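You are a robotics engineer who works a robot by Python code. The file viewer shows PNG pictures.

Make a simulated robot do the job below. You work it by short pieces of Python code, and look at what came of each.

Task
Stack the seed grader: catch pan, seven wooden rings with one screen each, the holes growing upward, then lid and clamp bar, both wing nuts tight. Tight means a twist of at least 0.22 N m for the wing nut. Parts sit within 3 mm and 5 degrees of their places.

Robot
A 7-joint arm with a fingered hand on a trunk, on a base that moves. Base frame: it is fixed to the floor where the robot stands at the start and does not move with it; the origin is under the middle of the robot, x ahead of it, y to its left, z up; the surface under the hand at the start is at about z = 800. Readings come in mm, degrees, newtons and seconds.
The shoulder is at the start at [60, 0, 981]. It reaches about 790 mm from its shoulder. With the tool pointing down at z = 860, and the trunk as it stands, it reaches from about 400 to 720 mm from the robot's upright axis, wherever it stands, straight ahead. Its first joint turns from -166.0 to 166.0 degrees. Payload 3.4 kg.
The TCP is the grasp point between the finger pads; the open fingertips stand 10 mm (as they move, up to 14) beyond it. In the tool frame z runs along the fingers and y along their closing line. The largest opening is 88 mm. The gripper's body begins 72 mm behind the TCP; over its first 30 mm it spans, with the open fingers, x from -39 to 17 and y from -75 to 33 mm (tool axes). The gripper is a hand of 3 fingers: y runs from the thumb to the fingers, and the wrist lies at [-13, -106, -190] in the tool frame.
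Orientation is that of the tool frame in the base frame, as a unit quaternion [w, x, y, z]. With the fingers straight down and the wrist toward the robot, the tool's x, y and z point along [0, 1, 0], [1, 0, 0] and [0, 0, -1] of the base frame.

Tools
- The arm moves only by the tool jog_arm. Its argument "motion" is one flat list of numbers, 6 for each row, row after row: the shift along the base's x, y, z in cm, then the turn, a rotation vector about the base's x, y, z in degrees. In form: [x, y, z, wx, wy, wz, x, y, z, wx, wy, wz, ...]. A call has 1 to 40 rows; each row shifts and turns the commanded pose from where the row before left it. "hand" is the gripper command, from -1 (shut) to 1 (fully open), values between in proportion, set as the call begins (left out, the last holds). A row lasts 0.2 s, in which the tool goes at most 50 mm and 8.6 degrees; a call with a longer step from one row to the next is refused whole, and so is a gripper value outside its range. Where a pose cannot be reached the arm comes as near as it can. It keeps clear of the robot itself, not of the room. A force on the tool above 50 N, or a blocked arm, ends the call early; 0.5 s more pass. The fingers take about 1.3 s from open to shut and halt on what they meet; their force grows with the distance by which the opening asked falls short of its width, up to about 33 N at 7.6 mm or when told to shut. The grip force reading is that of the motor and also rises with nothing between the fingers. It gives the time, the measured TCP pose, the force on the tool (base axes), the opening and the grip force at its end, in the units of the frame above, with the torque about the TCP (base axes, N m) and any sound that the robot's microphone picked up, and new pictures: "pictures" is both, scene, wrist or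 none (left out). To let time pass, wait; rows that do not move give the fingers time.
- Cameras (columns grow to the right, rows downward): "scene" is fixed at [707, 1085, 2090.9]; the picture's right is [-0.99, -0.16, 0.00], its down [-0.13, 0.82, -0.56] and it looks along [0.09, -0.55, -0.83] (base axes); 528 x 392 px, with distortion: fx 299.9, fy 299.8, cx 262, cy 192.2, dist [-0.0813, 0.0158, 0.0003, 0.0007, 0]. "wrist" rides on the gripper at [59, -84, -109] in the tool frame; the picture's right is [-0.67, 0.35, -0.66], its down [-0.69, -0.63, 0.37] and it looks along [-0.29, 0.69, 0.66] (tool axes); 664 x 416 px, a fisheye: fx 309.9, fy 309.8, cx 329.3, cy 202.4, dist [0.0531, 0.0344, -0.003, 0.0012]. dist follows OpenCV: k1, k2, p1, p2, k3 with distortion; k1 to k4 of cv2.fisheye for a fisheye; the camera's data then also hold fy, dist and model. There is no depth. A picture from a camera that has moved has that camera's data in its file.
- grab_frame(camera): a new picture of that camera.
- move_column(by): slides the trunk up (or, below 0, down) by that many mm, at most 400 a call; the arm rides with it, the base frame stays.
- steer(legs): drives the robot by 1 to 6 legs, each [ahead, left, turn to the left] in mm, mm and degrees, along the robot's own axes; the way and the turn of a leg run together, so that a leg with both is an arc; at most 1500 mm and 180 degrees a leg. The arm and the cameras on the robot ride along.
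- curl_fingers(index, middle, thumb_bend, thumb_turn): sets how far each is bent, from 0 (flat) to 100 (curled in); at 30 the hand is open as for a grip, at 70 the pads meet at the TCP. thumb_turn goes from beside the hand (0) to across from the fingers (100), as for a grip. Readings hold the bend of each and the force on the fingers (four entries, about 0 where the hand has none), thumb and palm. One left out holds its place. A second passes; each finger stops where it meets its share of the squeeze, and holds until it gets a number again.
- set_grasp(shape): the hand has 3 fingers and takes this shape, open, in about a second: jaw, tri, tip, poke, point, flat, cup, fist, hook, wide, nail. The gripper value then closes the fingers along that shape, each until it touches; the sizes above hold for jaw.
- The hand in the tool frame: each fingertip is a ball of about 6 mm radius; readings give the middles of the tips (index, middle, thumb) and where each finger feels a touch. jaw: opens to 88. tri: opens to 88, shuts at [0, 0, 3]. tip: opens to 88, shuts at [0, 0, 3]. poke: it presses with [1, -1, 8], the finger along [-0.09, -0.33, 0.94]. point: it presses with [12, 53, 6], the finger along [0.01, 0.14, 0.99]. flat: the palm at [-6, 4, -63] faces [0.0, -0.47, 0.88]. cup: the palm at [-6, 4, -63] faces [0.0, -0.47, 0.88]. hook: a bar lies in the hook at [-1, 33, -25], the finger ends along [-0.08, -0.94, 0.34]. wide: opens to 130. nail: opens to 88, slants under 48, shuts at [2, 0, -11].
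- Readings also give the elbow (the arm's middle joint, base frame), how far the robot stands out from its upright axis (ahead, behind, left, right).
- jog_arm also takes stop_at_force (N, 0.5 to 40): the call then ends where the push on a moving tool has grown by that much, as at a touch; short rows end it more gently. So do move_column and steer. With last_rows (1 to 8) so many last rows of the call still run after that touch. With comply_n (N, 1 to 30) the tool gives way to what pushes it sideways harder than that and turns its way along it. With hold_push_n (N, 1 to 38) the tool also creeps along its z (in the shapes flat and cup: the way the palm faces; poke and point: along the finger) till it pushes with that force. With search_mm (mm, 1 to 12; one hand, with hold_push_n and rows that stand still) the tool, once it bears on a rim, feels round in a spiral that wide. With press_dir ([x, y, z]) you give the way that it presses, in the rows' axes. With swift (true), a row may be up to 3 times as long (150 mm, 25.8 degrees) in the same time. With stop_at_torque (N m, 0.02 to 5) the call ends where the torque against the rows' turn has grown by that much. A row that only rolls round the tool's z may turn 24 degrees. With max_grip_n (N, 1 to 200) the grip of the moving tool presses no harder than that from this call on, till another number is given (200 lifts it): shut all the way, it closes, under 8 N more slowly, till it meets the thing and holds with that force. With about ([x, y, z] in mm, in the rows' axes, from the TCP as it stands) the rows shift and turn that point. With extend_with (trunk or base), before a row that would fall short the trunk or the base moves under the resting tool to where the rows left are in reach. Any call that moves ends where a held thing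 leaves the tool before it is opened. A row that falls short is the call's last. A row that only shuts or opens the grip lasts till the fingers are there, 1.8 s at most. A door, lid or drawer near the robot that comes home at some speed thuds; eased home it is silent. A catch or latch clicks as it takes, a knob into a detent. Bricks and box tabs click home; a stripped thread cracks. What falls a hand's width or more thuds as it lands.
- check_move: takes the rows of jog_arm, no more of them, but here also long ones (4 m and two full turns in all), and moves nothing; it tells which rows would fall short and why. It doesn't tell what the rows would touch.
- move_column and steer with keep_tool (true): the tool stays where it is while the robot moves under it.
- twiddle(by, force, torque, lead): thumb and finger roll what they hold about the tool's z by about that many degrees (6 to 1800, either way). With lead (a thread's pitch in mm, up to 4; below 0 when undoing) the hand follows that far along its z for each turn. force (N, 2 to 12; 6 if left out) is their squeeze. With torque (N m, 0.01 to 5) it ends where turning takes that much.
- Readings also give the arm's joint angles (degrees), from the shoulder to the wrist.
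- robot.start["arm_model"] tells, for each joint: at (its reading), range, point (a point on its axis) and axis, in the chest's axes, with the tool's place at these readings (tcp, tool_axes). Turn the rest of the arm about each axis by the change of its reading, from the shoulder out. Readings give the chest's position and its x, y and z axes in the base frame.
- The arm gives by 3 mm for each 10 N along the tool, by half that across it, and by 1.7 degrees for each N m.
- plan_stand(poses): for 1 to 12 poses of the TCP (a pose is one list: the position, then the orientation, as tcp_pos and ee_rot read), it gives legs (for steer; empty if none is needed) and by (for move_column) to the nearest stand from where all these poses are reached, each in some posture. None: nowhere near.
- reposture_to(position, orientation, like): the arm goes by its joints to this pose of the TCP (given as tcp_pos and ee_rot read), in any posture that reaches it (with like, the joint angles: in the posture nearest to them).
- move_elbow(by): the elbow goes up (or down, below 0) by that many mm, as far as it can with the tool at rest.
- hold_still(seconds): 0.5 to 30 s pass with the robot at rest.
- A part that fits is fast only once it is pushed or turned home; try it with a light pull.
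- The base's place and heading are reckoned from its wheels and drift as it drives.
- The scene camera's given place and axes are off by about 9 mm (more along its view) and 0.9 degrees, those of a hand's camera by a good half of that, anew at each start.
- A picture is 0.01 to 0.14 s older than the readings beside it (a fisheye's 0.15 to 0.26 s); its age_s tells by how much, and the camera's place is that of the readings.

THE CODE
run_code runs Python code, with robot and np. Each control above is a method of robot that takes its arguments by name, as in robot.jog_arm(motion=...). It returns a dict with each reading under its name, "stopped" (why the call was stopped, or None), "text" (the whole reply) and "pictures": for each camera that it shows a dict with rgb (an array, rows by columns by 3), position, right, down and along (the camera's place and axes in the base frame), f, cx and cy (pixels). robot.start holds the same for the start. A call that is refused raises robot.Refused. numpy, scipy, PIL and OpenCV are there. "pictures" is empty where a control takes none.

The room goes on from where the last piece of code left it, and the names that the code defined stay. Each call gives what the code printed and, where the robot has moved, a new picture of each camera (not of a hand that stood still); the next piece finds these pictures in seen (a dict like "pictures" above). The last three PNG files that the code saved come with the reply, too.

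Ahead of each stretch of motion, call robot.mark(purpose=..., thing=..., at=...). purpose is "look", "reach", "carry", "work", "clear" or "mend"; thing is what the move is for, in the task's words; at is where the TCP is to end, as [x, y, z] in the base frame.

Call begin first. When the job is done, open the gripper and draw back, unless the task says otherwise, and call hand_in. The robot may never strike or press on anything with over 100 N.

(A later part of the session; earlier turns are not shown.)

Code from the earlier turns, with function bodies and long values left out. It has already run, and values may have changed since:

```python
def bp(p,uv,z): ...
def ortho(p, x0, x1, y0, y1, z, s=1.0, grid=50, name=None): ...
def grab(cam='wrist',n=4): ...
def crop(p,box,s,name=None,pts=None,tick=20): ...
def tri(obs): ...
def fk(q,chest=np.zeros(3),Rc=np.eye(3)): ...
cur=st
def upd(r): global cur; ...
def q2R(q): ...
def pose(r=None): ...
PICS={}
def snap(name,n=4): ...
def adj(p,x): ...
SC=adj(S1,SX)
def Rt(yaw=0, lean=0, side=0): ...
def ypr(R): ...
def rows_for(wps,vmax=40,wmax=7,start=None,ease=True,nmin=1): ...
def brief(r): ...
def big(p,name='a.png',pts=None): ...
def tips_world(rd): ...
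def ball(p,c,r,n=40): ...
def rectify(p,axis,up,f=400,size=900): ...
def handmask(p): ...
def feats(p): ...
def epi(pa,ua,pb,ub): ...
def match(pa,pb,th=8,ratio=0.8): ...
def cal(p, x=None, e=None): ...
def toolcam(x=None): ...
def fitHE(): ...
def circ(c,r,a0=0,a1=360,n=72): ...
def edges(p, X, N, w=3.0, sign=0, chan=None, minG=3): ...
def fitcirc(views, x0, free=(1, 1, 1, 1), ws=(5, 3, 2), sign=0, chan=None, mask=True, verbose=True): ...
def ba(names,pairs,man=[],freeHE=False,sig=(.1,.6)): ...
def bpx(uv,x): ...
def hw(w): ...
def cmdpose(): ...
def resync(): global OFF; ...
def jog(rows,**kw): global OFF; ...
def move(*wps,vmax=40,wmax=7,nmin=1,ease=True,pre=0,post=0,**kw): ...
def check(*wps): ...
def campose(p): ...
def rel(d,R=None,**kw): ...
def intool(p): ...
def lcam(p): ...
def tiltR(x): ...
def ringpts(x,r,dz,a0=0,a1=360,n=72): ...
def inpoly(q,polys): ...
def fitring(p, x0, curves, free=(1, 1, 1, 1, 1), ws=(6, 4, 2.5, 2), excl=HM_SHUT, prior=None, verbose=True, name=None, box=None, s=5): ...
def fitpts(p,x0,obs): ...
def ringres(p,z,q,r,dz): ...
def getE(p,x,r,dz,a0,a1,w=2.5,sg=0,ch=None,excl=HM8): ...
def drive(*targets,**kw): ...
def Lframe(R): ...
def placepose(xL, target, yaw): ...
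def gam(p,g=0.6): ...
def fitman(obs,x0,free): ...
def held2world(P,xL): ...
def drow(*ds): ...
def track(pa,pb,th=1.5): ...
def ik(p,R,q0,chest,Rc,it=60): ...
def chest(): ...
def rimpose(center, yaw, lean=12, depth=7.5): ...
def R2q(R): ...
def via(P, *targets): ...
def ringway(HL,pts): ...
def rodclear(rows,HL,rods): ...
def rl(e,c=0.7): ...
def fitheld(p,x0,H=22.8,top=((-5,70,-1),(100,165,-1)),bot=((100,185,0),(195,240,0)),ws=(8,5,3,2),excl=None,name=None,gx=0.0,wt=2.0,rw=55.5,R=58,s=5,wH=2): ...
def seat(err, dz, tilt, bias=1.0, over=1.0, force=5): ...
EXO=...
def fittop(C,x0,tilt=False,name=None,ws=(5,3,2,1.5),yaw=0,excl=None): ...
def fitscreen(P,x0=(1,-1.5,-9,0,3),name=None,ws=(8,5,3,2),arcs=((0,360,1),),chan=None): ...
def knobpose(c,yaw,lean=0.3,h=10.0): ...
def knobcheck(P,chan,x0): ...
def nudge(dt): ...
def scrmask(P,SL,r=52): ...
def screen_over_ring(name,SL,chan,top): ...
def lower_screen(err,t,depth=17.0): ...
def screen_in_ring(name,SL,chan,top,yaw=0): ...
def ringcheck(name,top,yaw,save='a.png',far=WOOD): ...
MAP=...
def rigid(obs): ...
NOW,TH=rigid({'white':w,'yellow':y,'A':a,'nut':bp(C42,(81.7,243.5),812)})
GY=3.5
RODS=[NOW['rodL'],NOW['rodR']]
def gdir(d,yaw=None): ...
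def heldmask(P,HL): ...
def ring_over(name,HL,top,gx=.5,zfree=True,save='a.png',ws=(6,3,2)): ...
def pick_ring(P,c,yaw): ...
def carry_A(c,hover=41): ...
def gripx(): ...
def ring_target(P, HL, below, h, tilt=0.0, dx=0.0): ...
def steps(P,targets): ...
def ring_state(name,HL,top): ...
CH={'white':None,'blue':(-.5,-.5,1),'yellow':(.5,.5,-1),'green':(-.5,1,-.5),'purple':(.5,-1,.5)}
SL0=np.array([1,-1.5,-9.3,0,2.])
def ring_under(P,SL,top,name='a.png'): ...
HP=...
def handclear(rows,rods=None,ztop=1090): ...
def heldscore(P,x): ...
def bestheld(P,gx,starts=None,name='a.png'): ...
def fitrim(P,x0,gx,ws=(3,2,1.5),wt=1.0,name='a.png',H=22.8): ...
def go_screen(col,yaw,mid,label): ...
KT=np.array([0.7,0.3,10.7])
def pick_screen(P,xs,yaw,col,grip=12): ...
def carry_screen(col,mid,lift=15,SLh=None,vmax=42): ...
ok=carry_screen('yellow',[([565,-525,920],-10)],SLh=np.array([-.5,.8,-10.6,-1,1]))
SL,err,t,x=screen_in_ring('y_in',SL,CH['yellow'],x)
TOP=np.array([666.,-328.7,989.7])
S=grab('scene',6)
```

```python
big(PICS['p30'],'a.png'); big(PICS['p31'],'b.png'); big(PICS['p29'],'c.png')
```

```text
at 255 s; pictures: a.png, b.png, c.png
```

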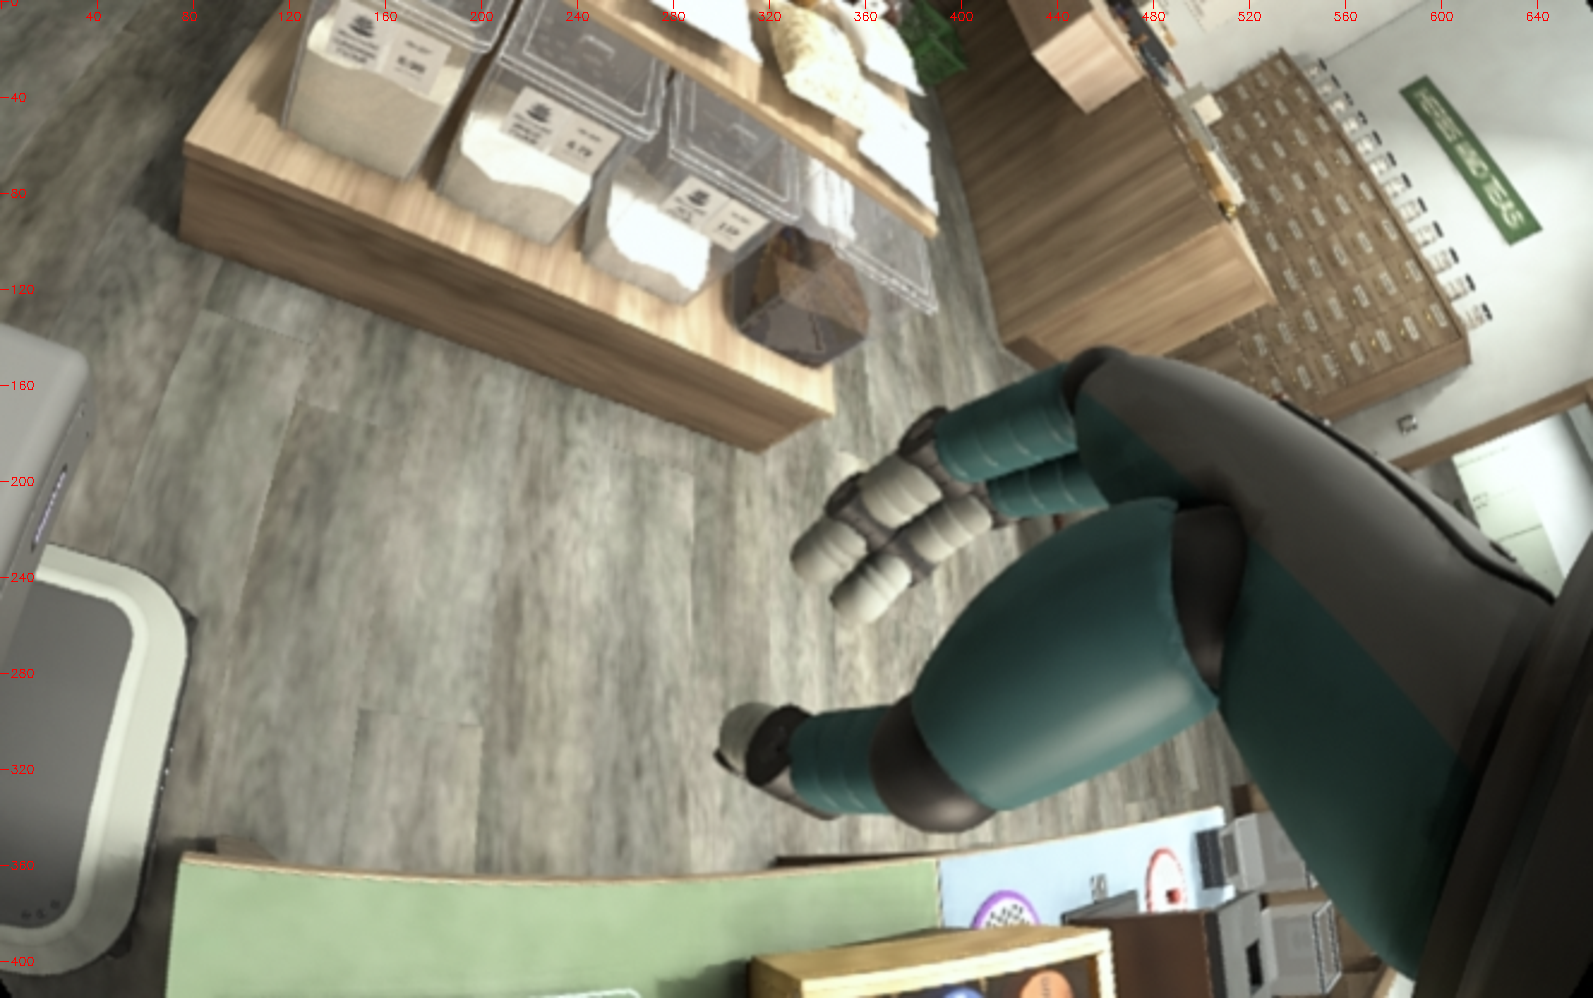

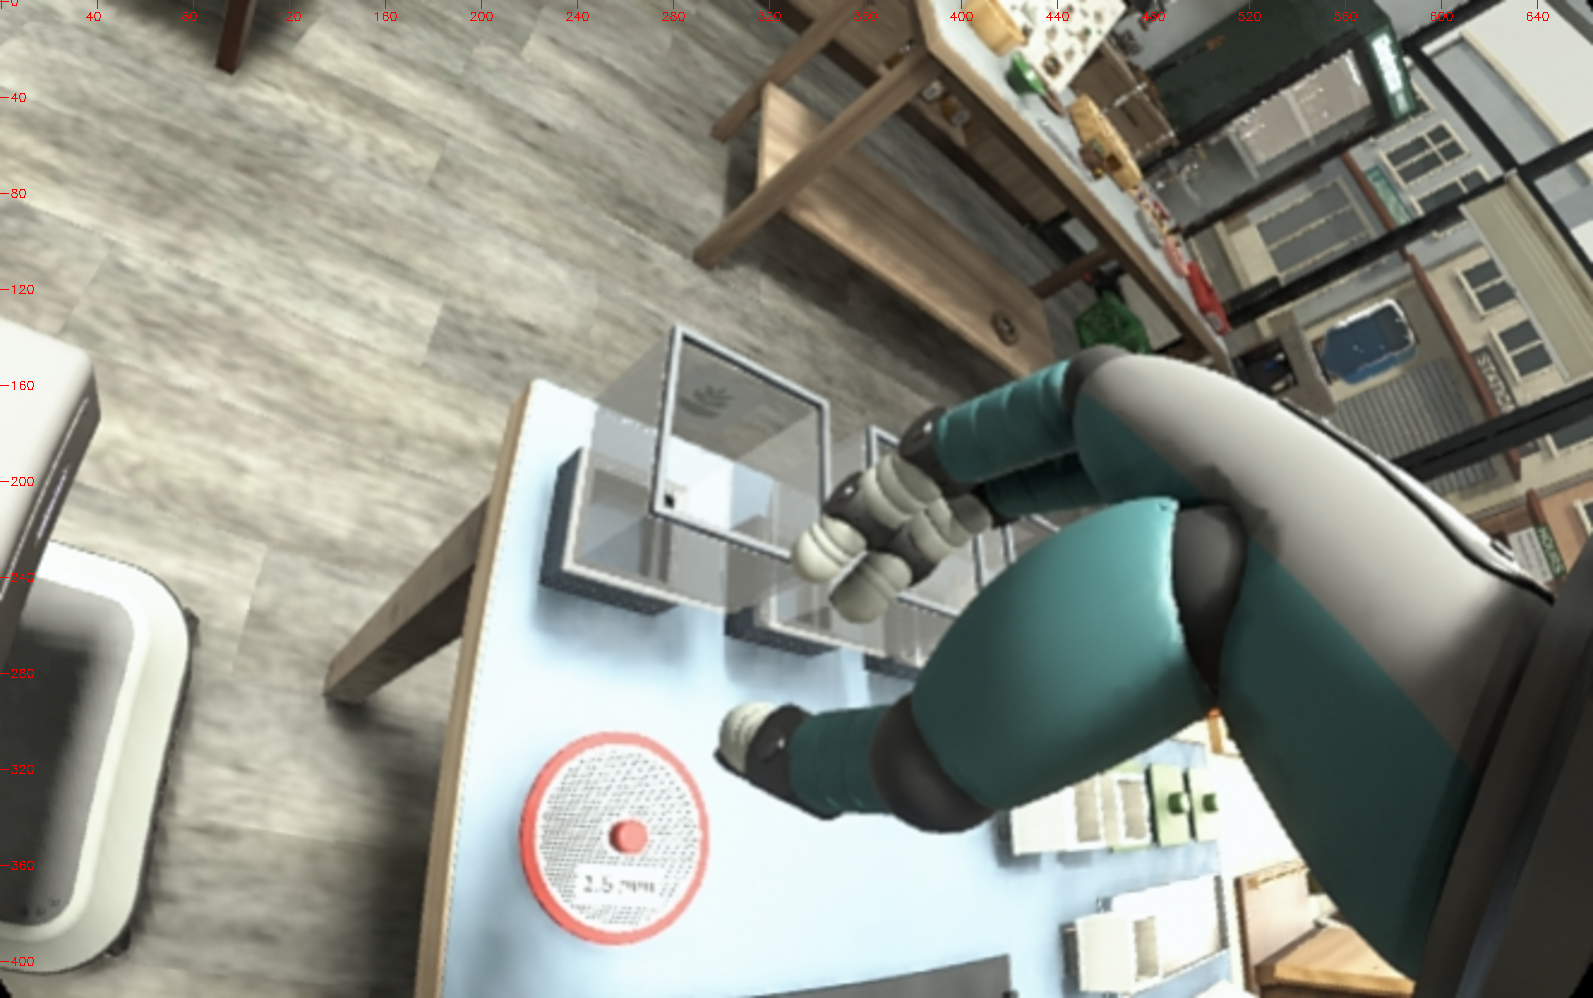

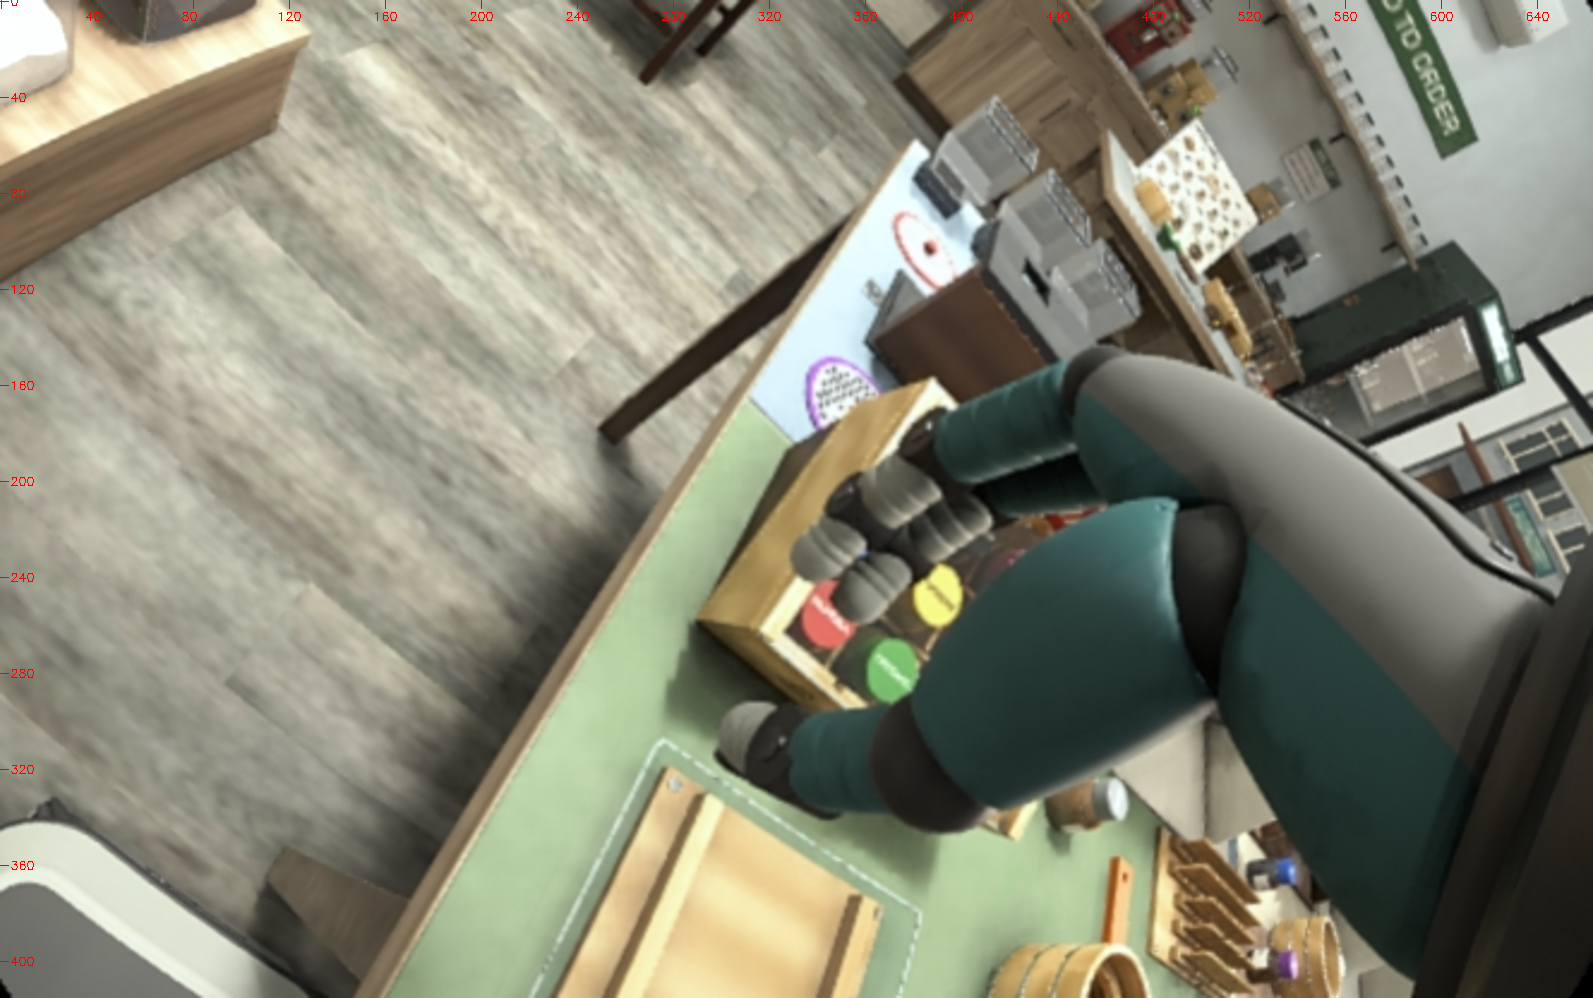

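```python
C29,C30=cal(PICS['p29']),cal(PICS['p30'])
print('corner',bp(C30,[[76,357]],800))
print('leg foot',bp(C29,[[111.5,364],[119,353],[125,378]],0))
print('far leg foot',bp(C29,[[249,179],[256,185]],0))
print('base front',bp(C30,[[77,260],[66,330],[55,380],[20,403]],250))
print('box top corner',tri([(C29,(388,158)),(C30,(462,388))]))
print('box low corner',tri([(C29,(322,270)),(C30,(313,399))]))
print('purple',bp(C29,[[345,149],[337,160],[338,178]],803))
S2=dict(SC); S2['rgb']=S['rgb']
print('scene: corner',bp(S2,[[359,368]],800),'purple',bp(S2,[[235.7,329.6]],803.4),'B',bp(S2,[[323.5,257.5]],853),'box top',bp(S2,[[254.5,340],[269,280]],936))
print('scene: green',bp(S2,[[298,93]],803.4),'NOW',NOW['green'])
xp=fitring(C29,[850,890,803.4,0,0],[(44,0,-20,200,1,CH['purple'])],free=(1,1,0,0,0),excl=EXO,ws=(8,5,3,2),name='a.png')
xb=fitring(C29,[530,540,853,0,0],[(58,0,-60,120,0)],free=(1,1,0,0,0),excl=EXO,ws=(8,5,3,2),name='b.png')
```

```text
corner [340.7 975.5 800. ]
leg foot [[364.7 950.6   0. ]
 [406.1 952.1   0. ]
 [353.6 890.7   0. ]]
far leg foot [[1290.7  985.6    0. ]
 [1294.9  942.8    0. ]]
base front [[ 284.  1163.1  250. ]
 [ 299.3  993.1  250. ]
 [ 295.9  876.5  250. ]
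 [ 228.9  814.6  250. ]]
box top corner (array([708.9, 954.2, 946.2]), [[1.0, -0.4], [-1.1, -0.2]])
box low corner (array([524.3, 961.6, 918.5]), [[-9.5, 7.5], [12.8, 2.0]])
purple [[857.1 956.9 803. ]
 [815.7 958.6 803. ]
 [783.7 939.6 803. ]]
scene: corner [342.7 962.  800. ] purple [838.4 895.9 803.4] B [510.9 549.  853. ] box top [[751.7 940.5 936. ]
 [732.6 714.5 936. ]]
scene: green [ 725.3 -653.9  803.4] NOW [ 731.1 -608.7]
ring [832.2 913.8 803.4   0.    0. ] n [69] mad 0.26
ring [525.1 511.4 853.    0.    0. ] n [46] mad 0.07
at 255 s; pictures: a.png, b.png
```

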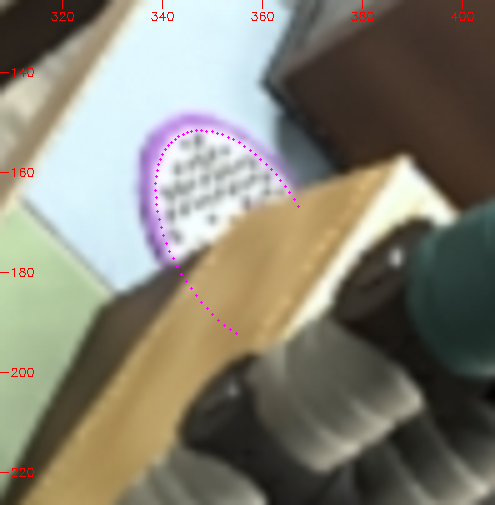

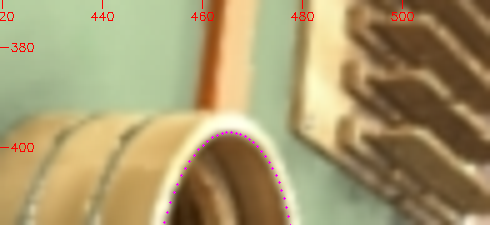

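```python
p,R=cmdpose()
robot.mark(purpose='clear',thing='4 mm screen',at=[492,-351,1030])
wp=[(p+gdir([-10,0,42]),Rt(GY,4)),([590,-338,1035],Rt(GY,6)),([497,-351,1028],Rt(GY,6))]
r=check((p+[0,0,8],R),*wp); print(ypr(pose(PICS['p29']['rd'])[1]))
if 'every row' in r['text']:
    jog(np.vstack([np.zeros((2,6)),[[0,0,.8,0,0,0]]]),hand=hw(25))
    move(*wp,vmax=42); Pq=snap('y_done',4); print(cur['joint angles'],cur['stands out'])
    robot.mark(purpose='reach',thing='5.5 mm screen',at=[797,944,814])
    drive((-20,1005,3.0))
    P=snap('t1',4); big(P,'a.png'); crop(Pq,(200,60,460,330),4,'b.png')
```

```text
every row is in reach
fingertips at the last pose, as now bent (base frame): [[509.0, -345.0, 1024.0], [505.0, -361.0, 1025.0], [487.0, -353.0, 1023.0]]
[ 0.   0.2 -0.2]
t=256.7 p=[ 664.3 -329.   989.5] ypl=[3.8 2.4 1.8] F=[0.2, 0.2, -0.4] T=[0.02, -0.02, -0.01] w=25.1 g=0.0 stop=None
   meas-cmd [ 1.1  1.6 -1.7] rot [0. 0. 0.] ff [0.0, 0.0, 0.1, 0.0, 0.0, 0.0] touch None
t=258.7 p=[ 497.2 -349.8 1027.6] ypl=[ 3.3  5.8 -0.2] F=[0.2, -0.1, 0.5] T=[-0.03, -0.04, 0.0] w=24.9 g=0.0 stop=None
   meas-cmd [ 0.6  1.8 -1.1] rot [-0.2  0.2 -0.2] ff [0.1, 0.0, 0.0, 0.0, 0.1, 0.1] touch None
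[-79.8, -46.4, -42.6, 106.5, -56.2, 73.3, 36.0] [464.0, 269.0, 278.0, 268.0]
[[-25.9, 1383.2, -0.3]]
t=265.4 p=[ 372.9  999.9 1027.7] ypl=[ 6.2  6.  -0.2] F=[-0.1, -0.4, -0.2] T=[0.02, 0.03, -0.03] w=24.9 g=0.0 stop=None
   base [-40.5, 954.9, 6.1] [464.0, 269.0, 275.0, 263.0] [-79.7, -46.4, -42.5, 106.6, -56.3, 73.2, 36.1]
at 265 s; pictures: scene, wrist, a.png, b.png
```

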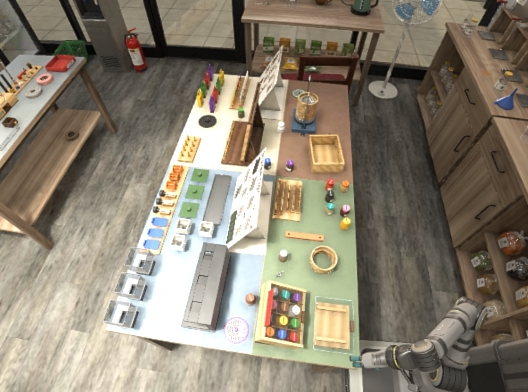

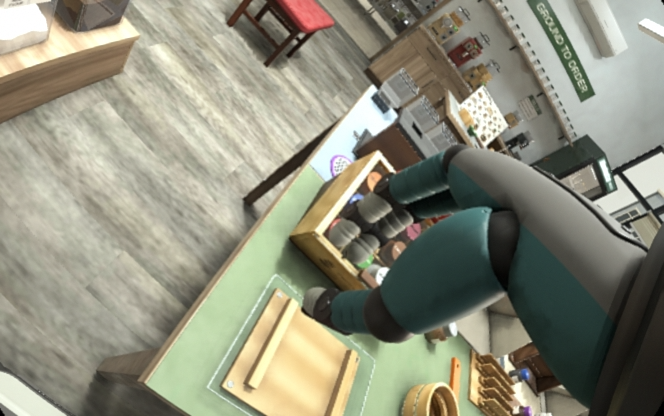

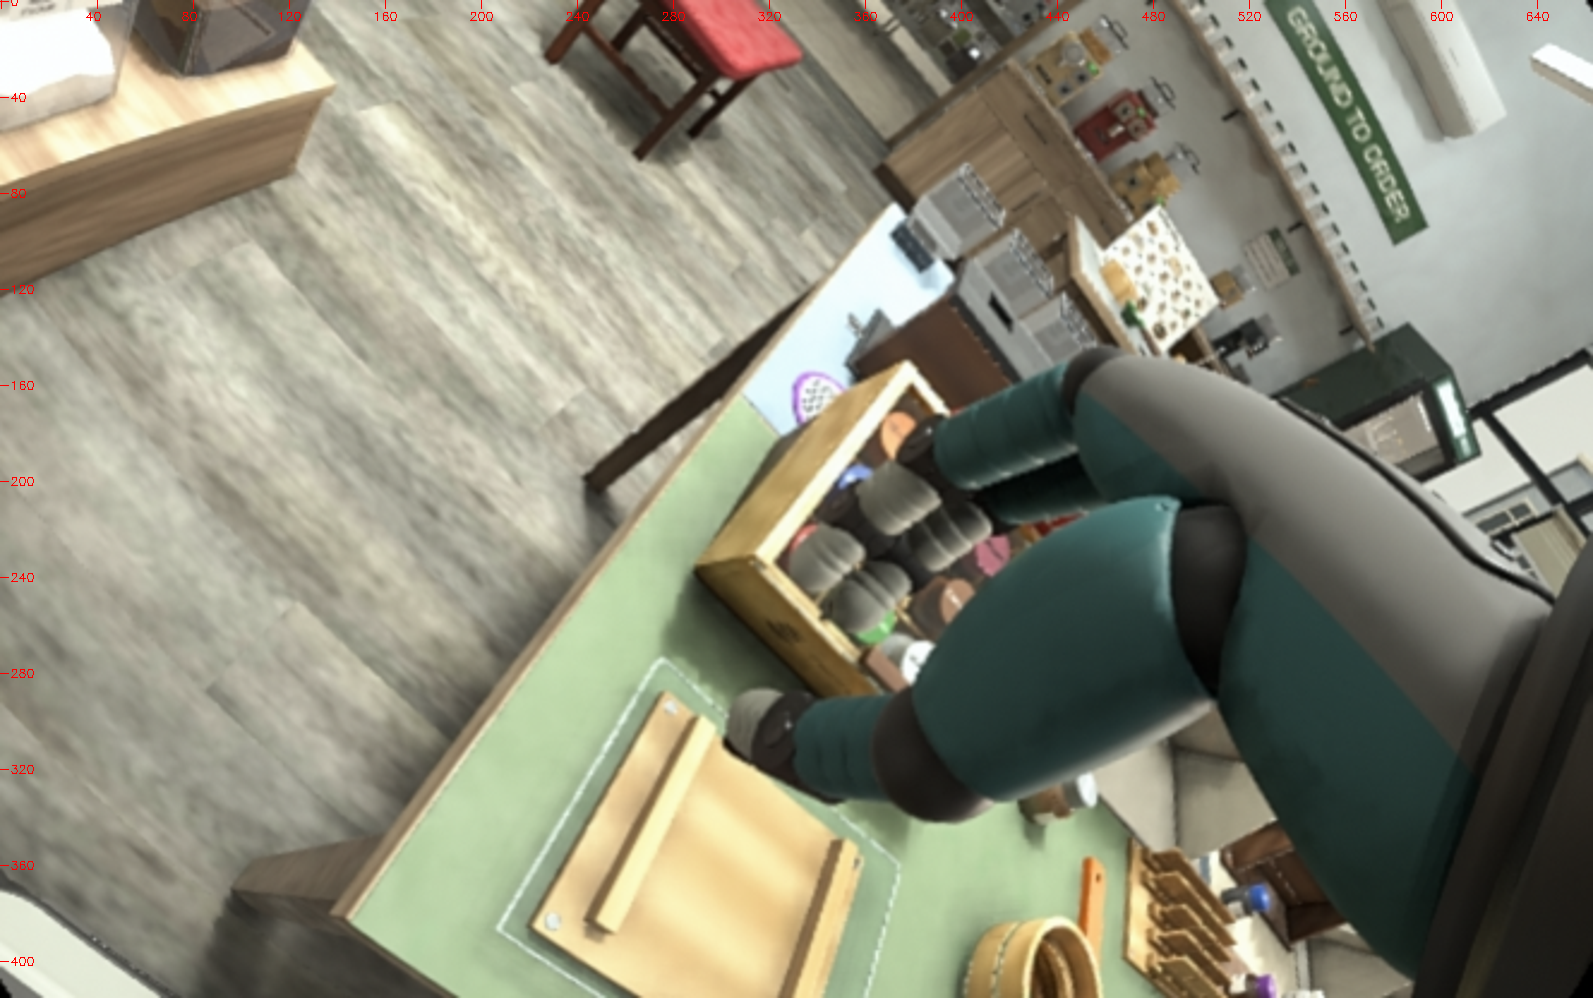

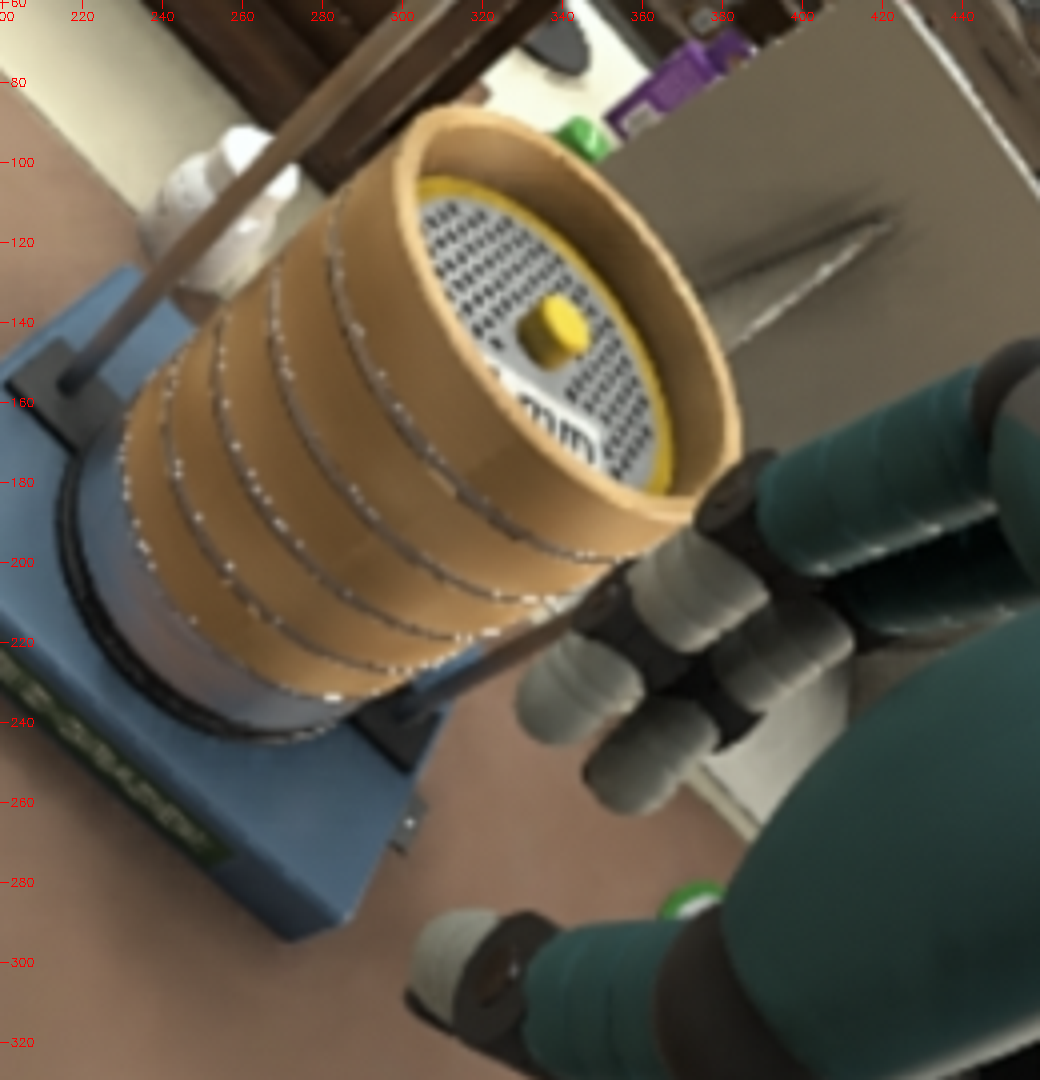

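```python
C=cal(P)
cn=bp(C,[[146,382],[373,85],[311,165]],800); print(cn, np.degrees(np.arctan2(*(cn[1]-cn[0])[[1,0]])),np.degrees(np.arctan2(*(cn[2]-cn[0])[[1,0]])))
print('leg',bp(C,[[96,370],[104,358]],0))
print('stand',bp(C,[[122,72],[0,123]],0))
xp=fitring(C,[790,960,803.4,0,0],[(44,0,-20,170,1,CH['purple'])],free=(1,1,0,0,0),excl=EXO,ws=(10,8,5,3,2),name='a.png')
xb=fitring(C,[490,580,853,0,0],[(58,0,-60,120,0)],free=(1,1,0,0,0),excl=EXO,ws=(14,8,5,3,2),name='b.png')
def baseclear(path,pts,half=(268,268),rc=70):
    m=1e9
    for x,y,h in path:
        c,s=np.cos(np.radians(h)),np.sin(np.radians(h))
        for q in pts:
            d=np.abs([c*(q[0]-x)+s*(q[1]-y),-s*(q[0]-x)+c*(q[1]-y)])-(np.array(half)-rc)
            m=min(m,np.linalg.norm(np.maximum(d,0))+min(d.max(),0)-rc)
    return m
def arcpath(s,t,n=30):
    x,y,h=s; tx,ty,th=t; c,sn=np.cos(np.radians(h)),np.sin(np.radians(h)); a,l=c*(tx-x)+sn*(ty-y),-sn*(tx-x)+c*(ty-y); T=np.radians(th-h)+1e-9
    M=lambda t:np.array([[np.sin(t),-(1-np.cos(t))],[1-np.cos(t),np.sin(t)]])
    v=np.linalg.solve(M(T),[a,l]); out=[]
    for u in np.linspace(0,1,n):
        q=M(T*u)@v; out.append((x+c*q[0]-sn*q[1],y+sn*q[0]+c*q[1],h+np.degrees(T*u)))
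    return out
```

```text
[[ 313.9  986.   800. ]
 [1323.5 1051.   800. ]
 [ 735.3 1008.7  800. ]] 3.6792214272384425 3.076404999115218
leg [[333.9 962.9   0. ]
 [377.1 969.7   0. ]]
stand [[1184.2 1862.4    0. ]
 [ 596.6 1824.2    0. ]]
ring [807.6 938.5 803.4   0.    0. ] n [56] mad 0.24
ring [493.7 572.5 853.    0.    0. ] n [61] mad 0.37
at 265 s; pictures: a.png, b.png
```

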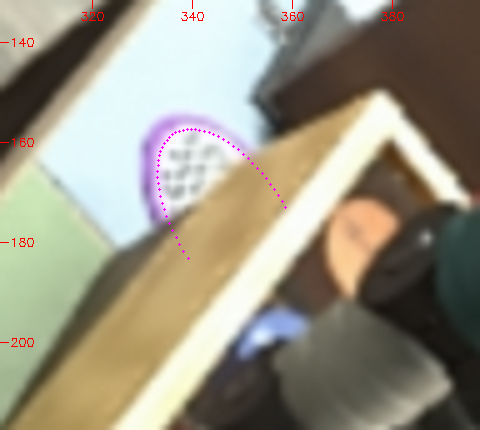

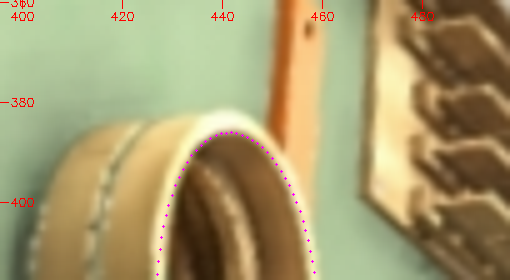

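```python
legs=[(334,963),(377,970),(337,918),(380,922)]
s=cur['robot x, y, heading']
for t in [(270,1320,-55),(280,1340,-60),(300,1350,-65),(270,1345,-70),(250,1330,-65),(300,1360,-75)]:
    h=np.radians(t[2]); sh=np.array([t[0]+60*np.cos(h),t[1]+60*np.sin(h),881]); w=np.array([762,1035,1003])
    print(t,round(baseclear(arcpath(s,t),legs)),round(baseclear([t],legs)),round(np.linalg.norm(w-sh)),np.degrees(np.arctan2(*(w-sh)[[1,0]])).round()-t[2])
```

```text
(270, 1320, -55) 59 61 529 28.0
(280, 1340, -60) 77 85 532 31.0
(300, 1350, -65) 85 97 523 34.0
(270, 1345, -70) 102 113 549 42.0
(250, 1330, -65) 95 100 556 39.0
(300, 1360, -75) 103 124 534 44.0
at 265 s; pictures: none, as the robot has not moved
```

```python
drive((290,1338,-60))
P=snap('t2',4); big(P,'a.png')
```

```text
[[128.0, 519.6, -66.1]]
t=268.6 p=[ 487.3  967.3 1028.6] ypl=[-58.9   6.1  -0.2] F=[-0.2, -0.6, 0.4] T=[0.03, -0.01, -0.01] w=24.9 g=0.0 stop=None
   base [278.1, 1321.2, -58.9] [464.0, 269.0, 277.0, 278.0] [-79.7, -46.4, -42.5, 106.6, -56.3, 73.2, 36.1]
at 269 s; pictures: scene, wrist, a.png
```

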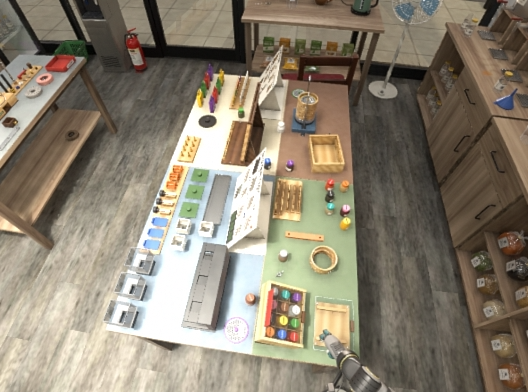

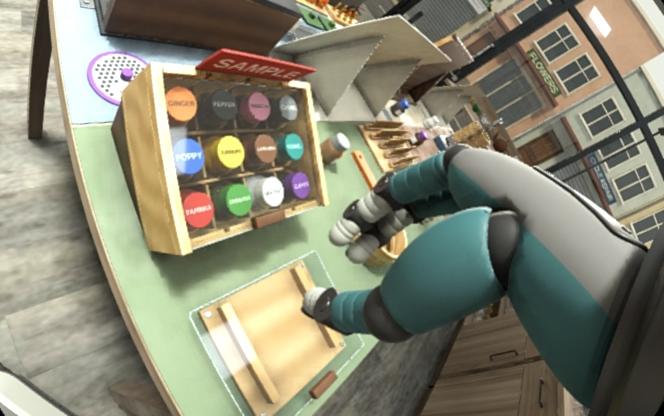

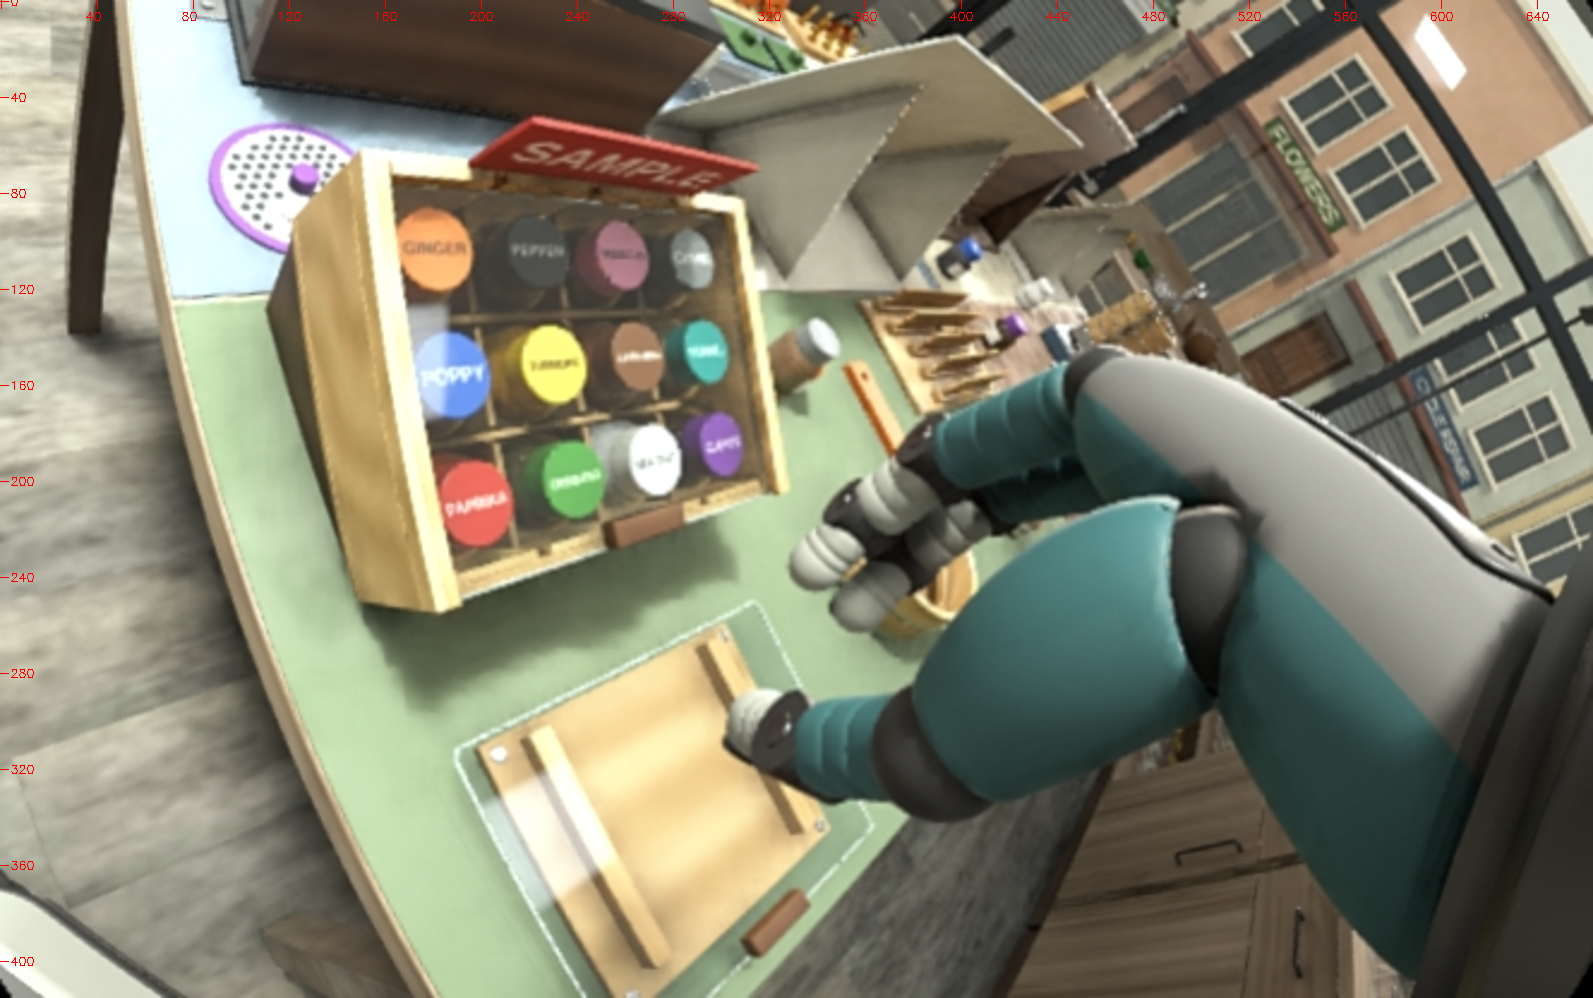

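```python
C=cal(P); C1=cal(PICS['t1'])
xp=fitring(C,[808,938,803.4,0,0],[(44,0,-60,170,1,CH['purple'])],free=(1,1,0,0,0),excl=EXO,ws=(10,8,5,3,2),name='a.png')
print(tri([(C1,(377,150)),(C,(150,63))]),tri([(C1,(325,184)),(C,(122,92))]),bp(C,[[111,128]],800),'housing',bp(C,[[100,34]],802))
NOW['purple']=xp[:2].copy()
YP=-72
gp,gR=knobpose([*xp[:2],803.4],YP)
wp=[([640,1005,1020],Rt(-64,4)),([775,985,985],Rt(-70,1)),(gp+[-2,8,85],gR),(gp+[0,0,22],gR)]
r=check(*wp,gp)
print(gp+HP@gR.T)
```

```text
ring [803.5 935.6 803.4   0.    0. ] n [88] mad 0.13
(array([687.4, 973.8, 942. ]), [[0.6, 0.2], [-1.1, 0.4]]) (array([809.8, 939.3, 754.8]), [[6.8, 2.0], [-9.3, 5.1]]) [723.8 966.1 800. ] housing [885.3 960.4 802. ]
every row is in reach
fingertips at the last pose, as now bent (base frame): [[814.0, 920.0, 810.0], [801.0, 915.0, 810.0], [798.0, 954.0, 810.0]]
[[ 774.1  952.8  805.3]
 [ 774.   953.   843.3]
 [ 789.5  905.3  805.5]
 [ 789.5  905.5  843.5]
 [ 815.9  966.4  805.3]
 [ 815.9  966.6  843.3]
 [ 831.4  918.9  805.5]
 [ 831.3  919.1  843.5]
 [ 744.2  996.2  885. ]
 [ 744.2  996.3  915. ]
 [ 777.6  893.4  885.6]
 [ 777.6  893.6  915.6]
 [ 797.5 1013.5  885. ]
 [ 797.4 1013.6  915. ]
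 [ 830.9  910.7  885.6]
 [ 830.8  910.9  915.6]
 [ 849.8 1040.1  922. ]
 [ 834.7 1047.8  921.9]
 [ 842.1 1025.   922. ]]
at 269 s; pictures: scene, wrist, a.png
```

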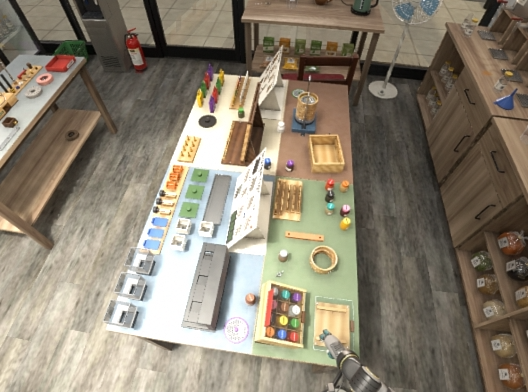

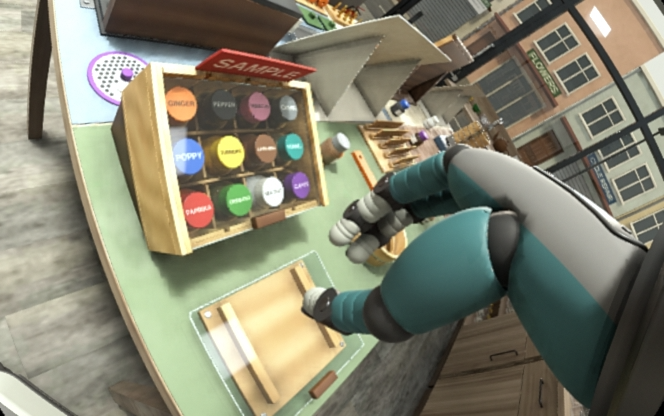

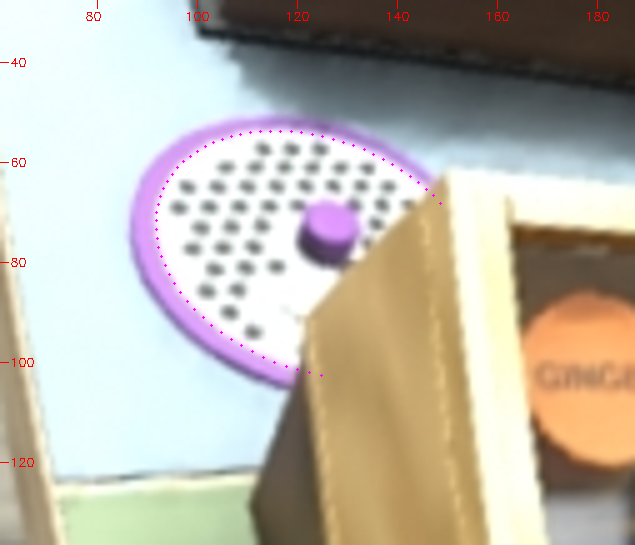

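```python
robot.mark(purpose='reach',thing='5.5 mm screen',at=gp.tolist())
move(*wp,vmax=40,post=1); print(cur['joint angles'],cur['elbow'])
P=snap('s_purple',6); C=cal(P)
xs=fitring(C,[*NOW['purple'],803.4,0,0],[(44,0,0,360,1,CH['purple'])],free=(1,1,0,0,0),excl=EXO,ws=(8,5,3),verbose=False)
xs=fitring(C,xs,[(44,0,0,360,1,CH['purple'])],free=(1,1,1,0,0),excl=EXO,ws=(3,2),name='a.png')
```

```text
t=272.6 p=[804.1 934.7 836.1] ypl=[-71.9  -0.1  -0.3] F=[0.9, -0.3, -0.5] T=[-0.01, 0.0, -0.03] w=24.9 g=0.1 stop=None
   meas-cmd [-0.5 -1.8  0.7] rot [0.2 0.4 0.1] ff [0.0, 0.1, 0.0, 0.1, 0.1, 0.1] touch None
[-55.8, 51.9, -51.3, 57.8, 17.7, 53.0, 34.8] [522.5, 1238.0, 1027.8]
ring [805.7 935.6 803.5   0.    0. ] n [115] mad 0.1
at 273 s; pictures: scene, wrist, a.png
```

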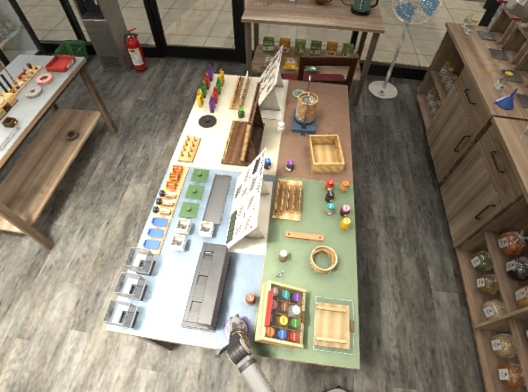

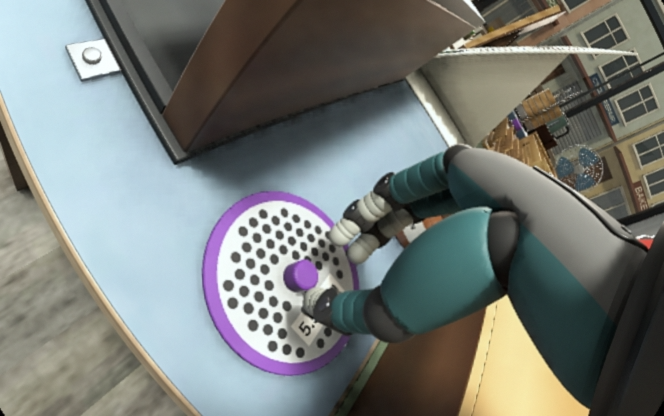

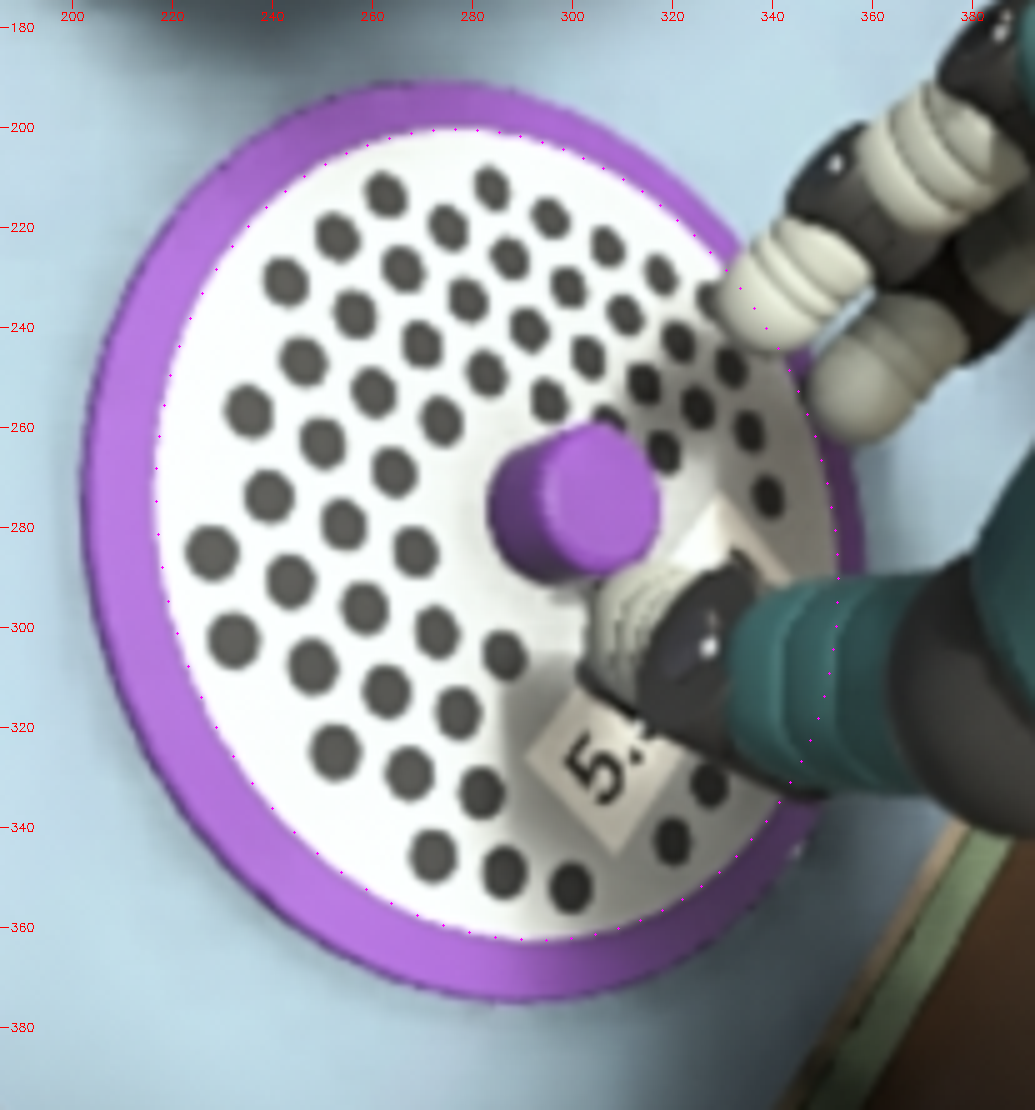

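```python
def pick_screen(P,xs,yaw,col,grip=12):
    R=Rt(yaw,0.3); gp=np.array(xs[:3])-R@(KT+[0,0,-.1])
    move(*via(P,(gp+[0,0,8],R),gp),vmax=14,post=1)
    Q=snap('k_'+col,6); x,k=knobcheck(Q,CH[col],xs); d=k-KT
    if -1.0<d[0]<1.5 and abs(d[1])<2.5 and -0.9<d[2]<2.0 and cur['contact_force'][2]<3:
        dz=d[2] if d[2]>.5 else 0
        jog([[0,0,-dz/10,0,0,0]]+[[0]*6]*(4 if dz else 2),hand=-1,max_grip_n=grip); print(cur['fingertips'])
        Q=snap('g_'+col,6); SL=fitscreen(Q,(0,0,-10.5,0,1),chan=CH[col],ws=(5,3,2)); return SL
    print('off',d)
SL=pick_screen(P,xs,YP,'purple')
```

```text
t=273.6 p=[804.9 936.5 816.1] ypl=[-71.9  -0.1  -0.3] F=[0.3, 0.4, -0.2] T=[0.04, 0.0, -0.01] w=24.9 g=0.0 stop=None
   meas-cmd [-0.1 -1.   0.9] rot [0.2 0.4 0.1] ff [0.1, 0.0, 0.0, 0.1, 0.1, 0.0] touch None
screen [806.  935.7 803.2] in tool [ 1.6  0.  12.6] [[4.2, 18.1, 2.8], [-9.8, 18.5, 3.5], [-0.6, -19.3, 2.9]]
t=275.0 p=[804.5 936.3 813.4] ypl=[-71.9  -0.1  -0.3] F=[-0.6, 0.6, 0.2] T=[-0.01, -0.03, 0.03] w=7.8 g=5.4 stop=None
   meas-cmd [-0.5 -1.2  0.1] rot [0.2 0.4 0.1] ff [4.0, 0.2, 0.1, 0.0, 3.9, 0.0] touch [[4.7, 9.5, 3.1], None, [2.6, -5.9, 2.2]]
[[5.9, 13.4, 3.2], [-9.3, 4.1, 1.9], [-0.6, -9.9, 1.8]]
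ring [ 0.2  3.9 -9.8  0.   0.2] n [103] mad 0.06
at 275 s; pictures: scene, wrist
```

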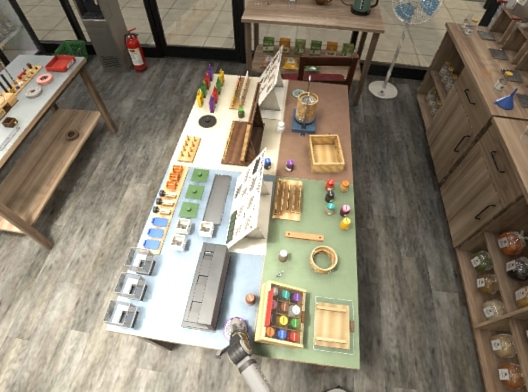

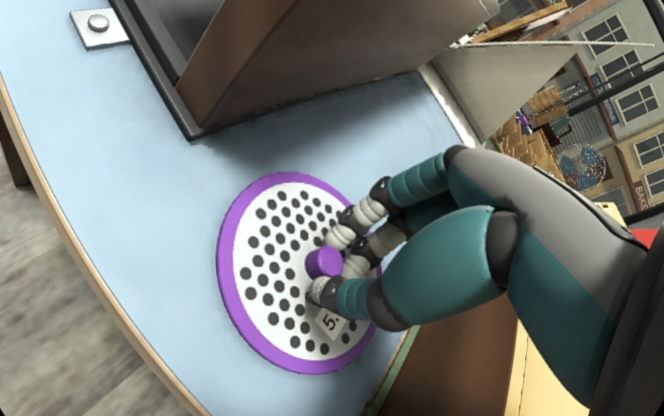

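```python
robot.mark(purpose='mend',thing='5.5 mm screen',at=(cmdpose()[0]+cmdpose()[1]@[3.2,0,-.7]).tolist())
d=cmdpose()[1]@np.array([3.2,0,-.7])
jog([[0]*6,[0]*6,[*(d/10),0,0,0],[0]*6,[0]*6],hand=hw(22))
Q=snap('k_purple2',6); x,k=knobcheck(Q,CH['purple'],xs)
```

```text
t=277.3 p=[807.9 937.7 813.6] ypl=[-71.9  -0.1  -0.3] F=[-0.7, -0.1, -0.7] T=[0.0, -0.02, 0.01] w=20.2 g=0.1 stop=None
   meas-cmd [-0.2 -0.8 -0.4] rot [0.2 0.4 0.1] ff [0.1, 0.0, 0.0, 0.0, 0.0, 0.0] touch None
screen [809.2 934.9 803.3] in tool [ 1.   2.3 10.4] [[5.0, 17.0, 3.6], [-9.0, 15.9, 2.8], [-0.3, -16.6, 3.5]]
at 277 s; pictures: scene, wrist
```

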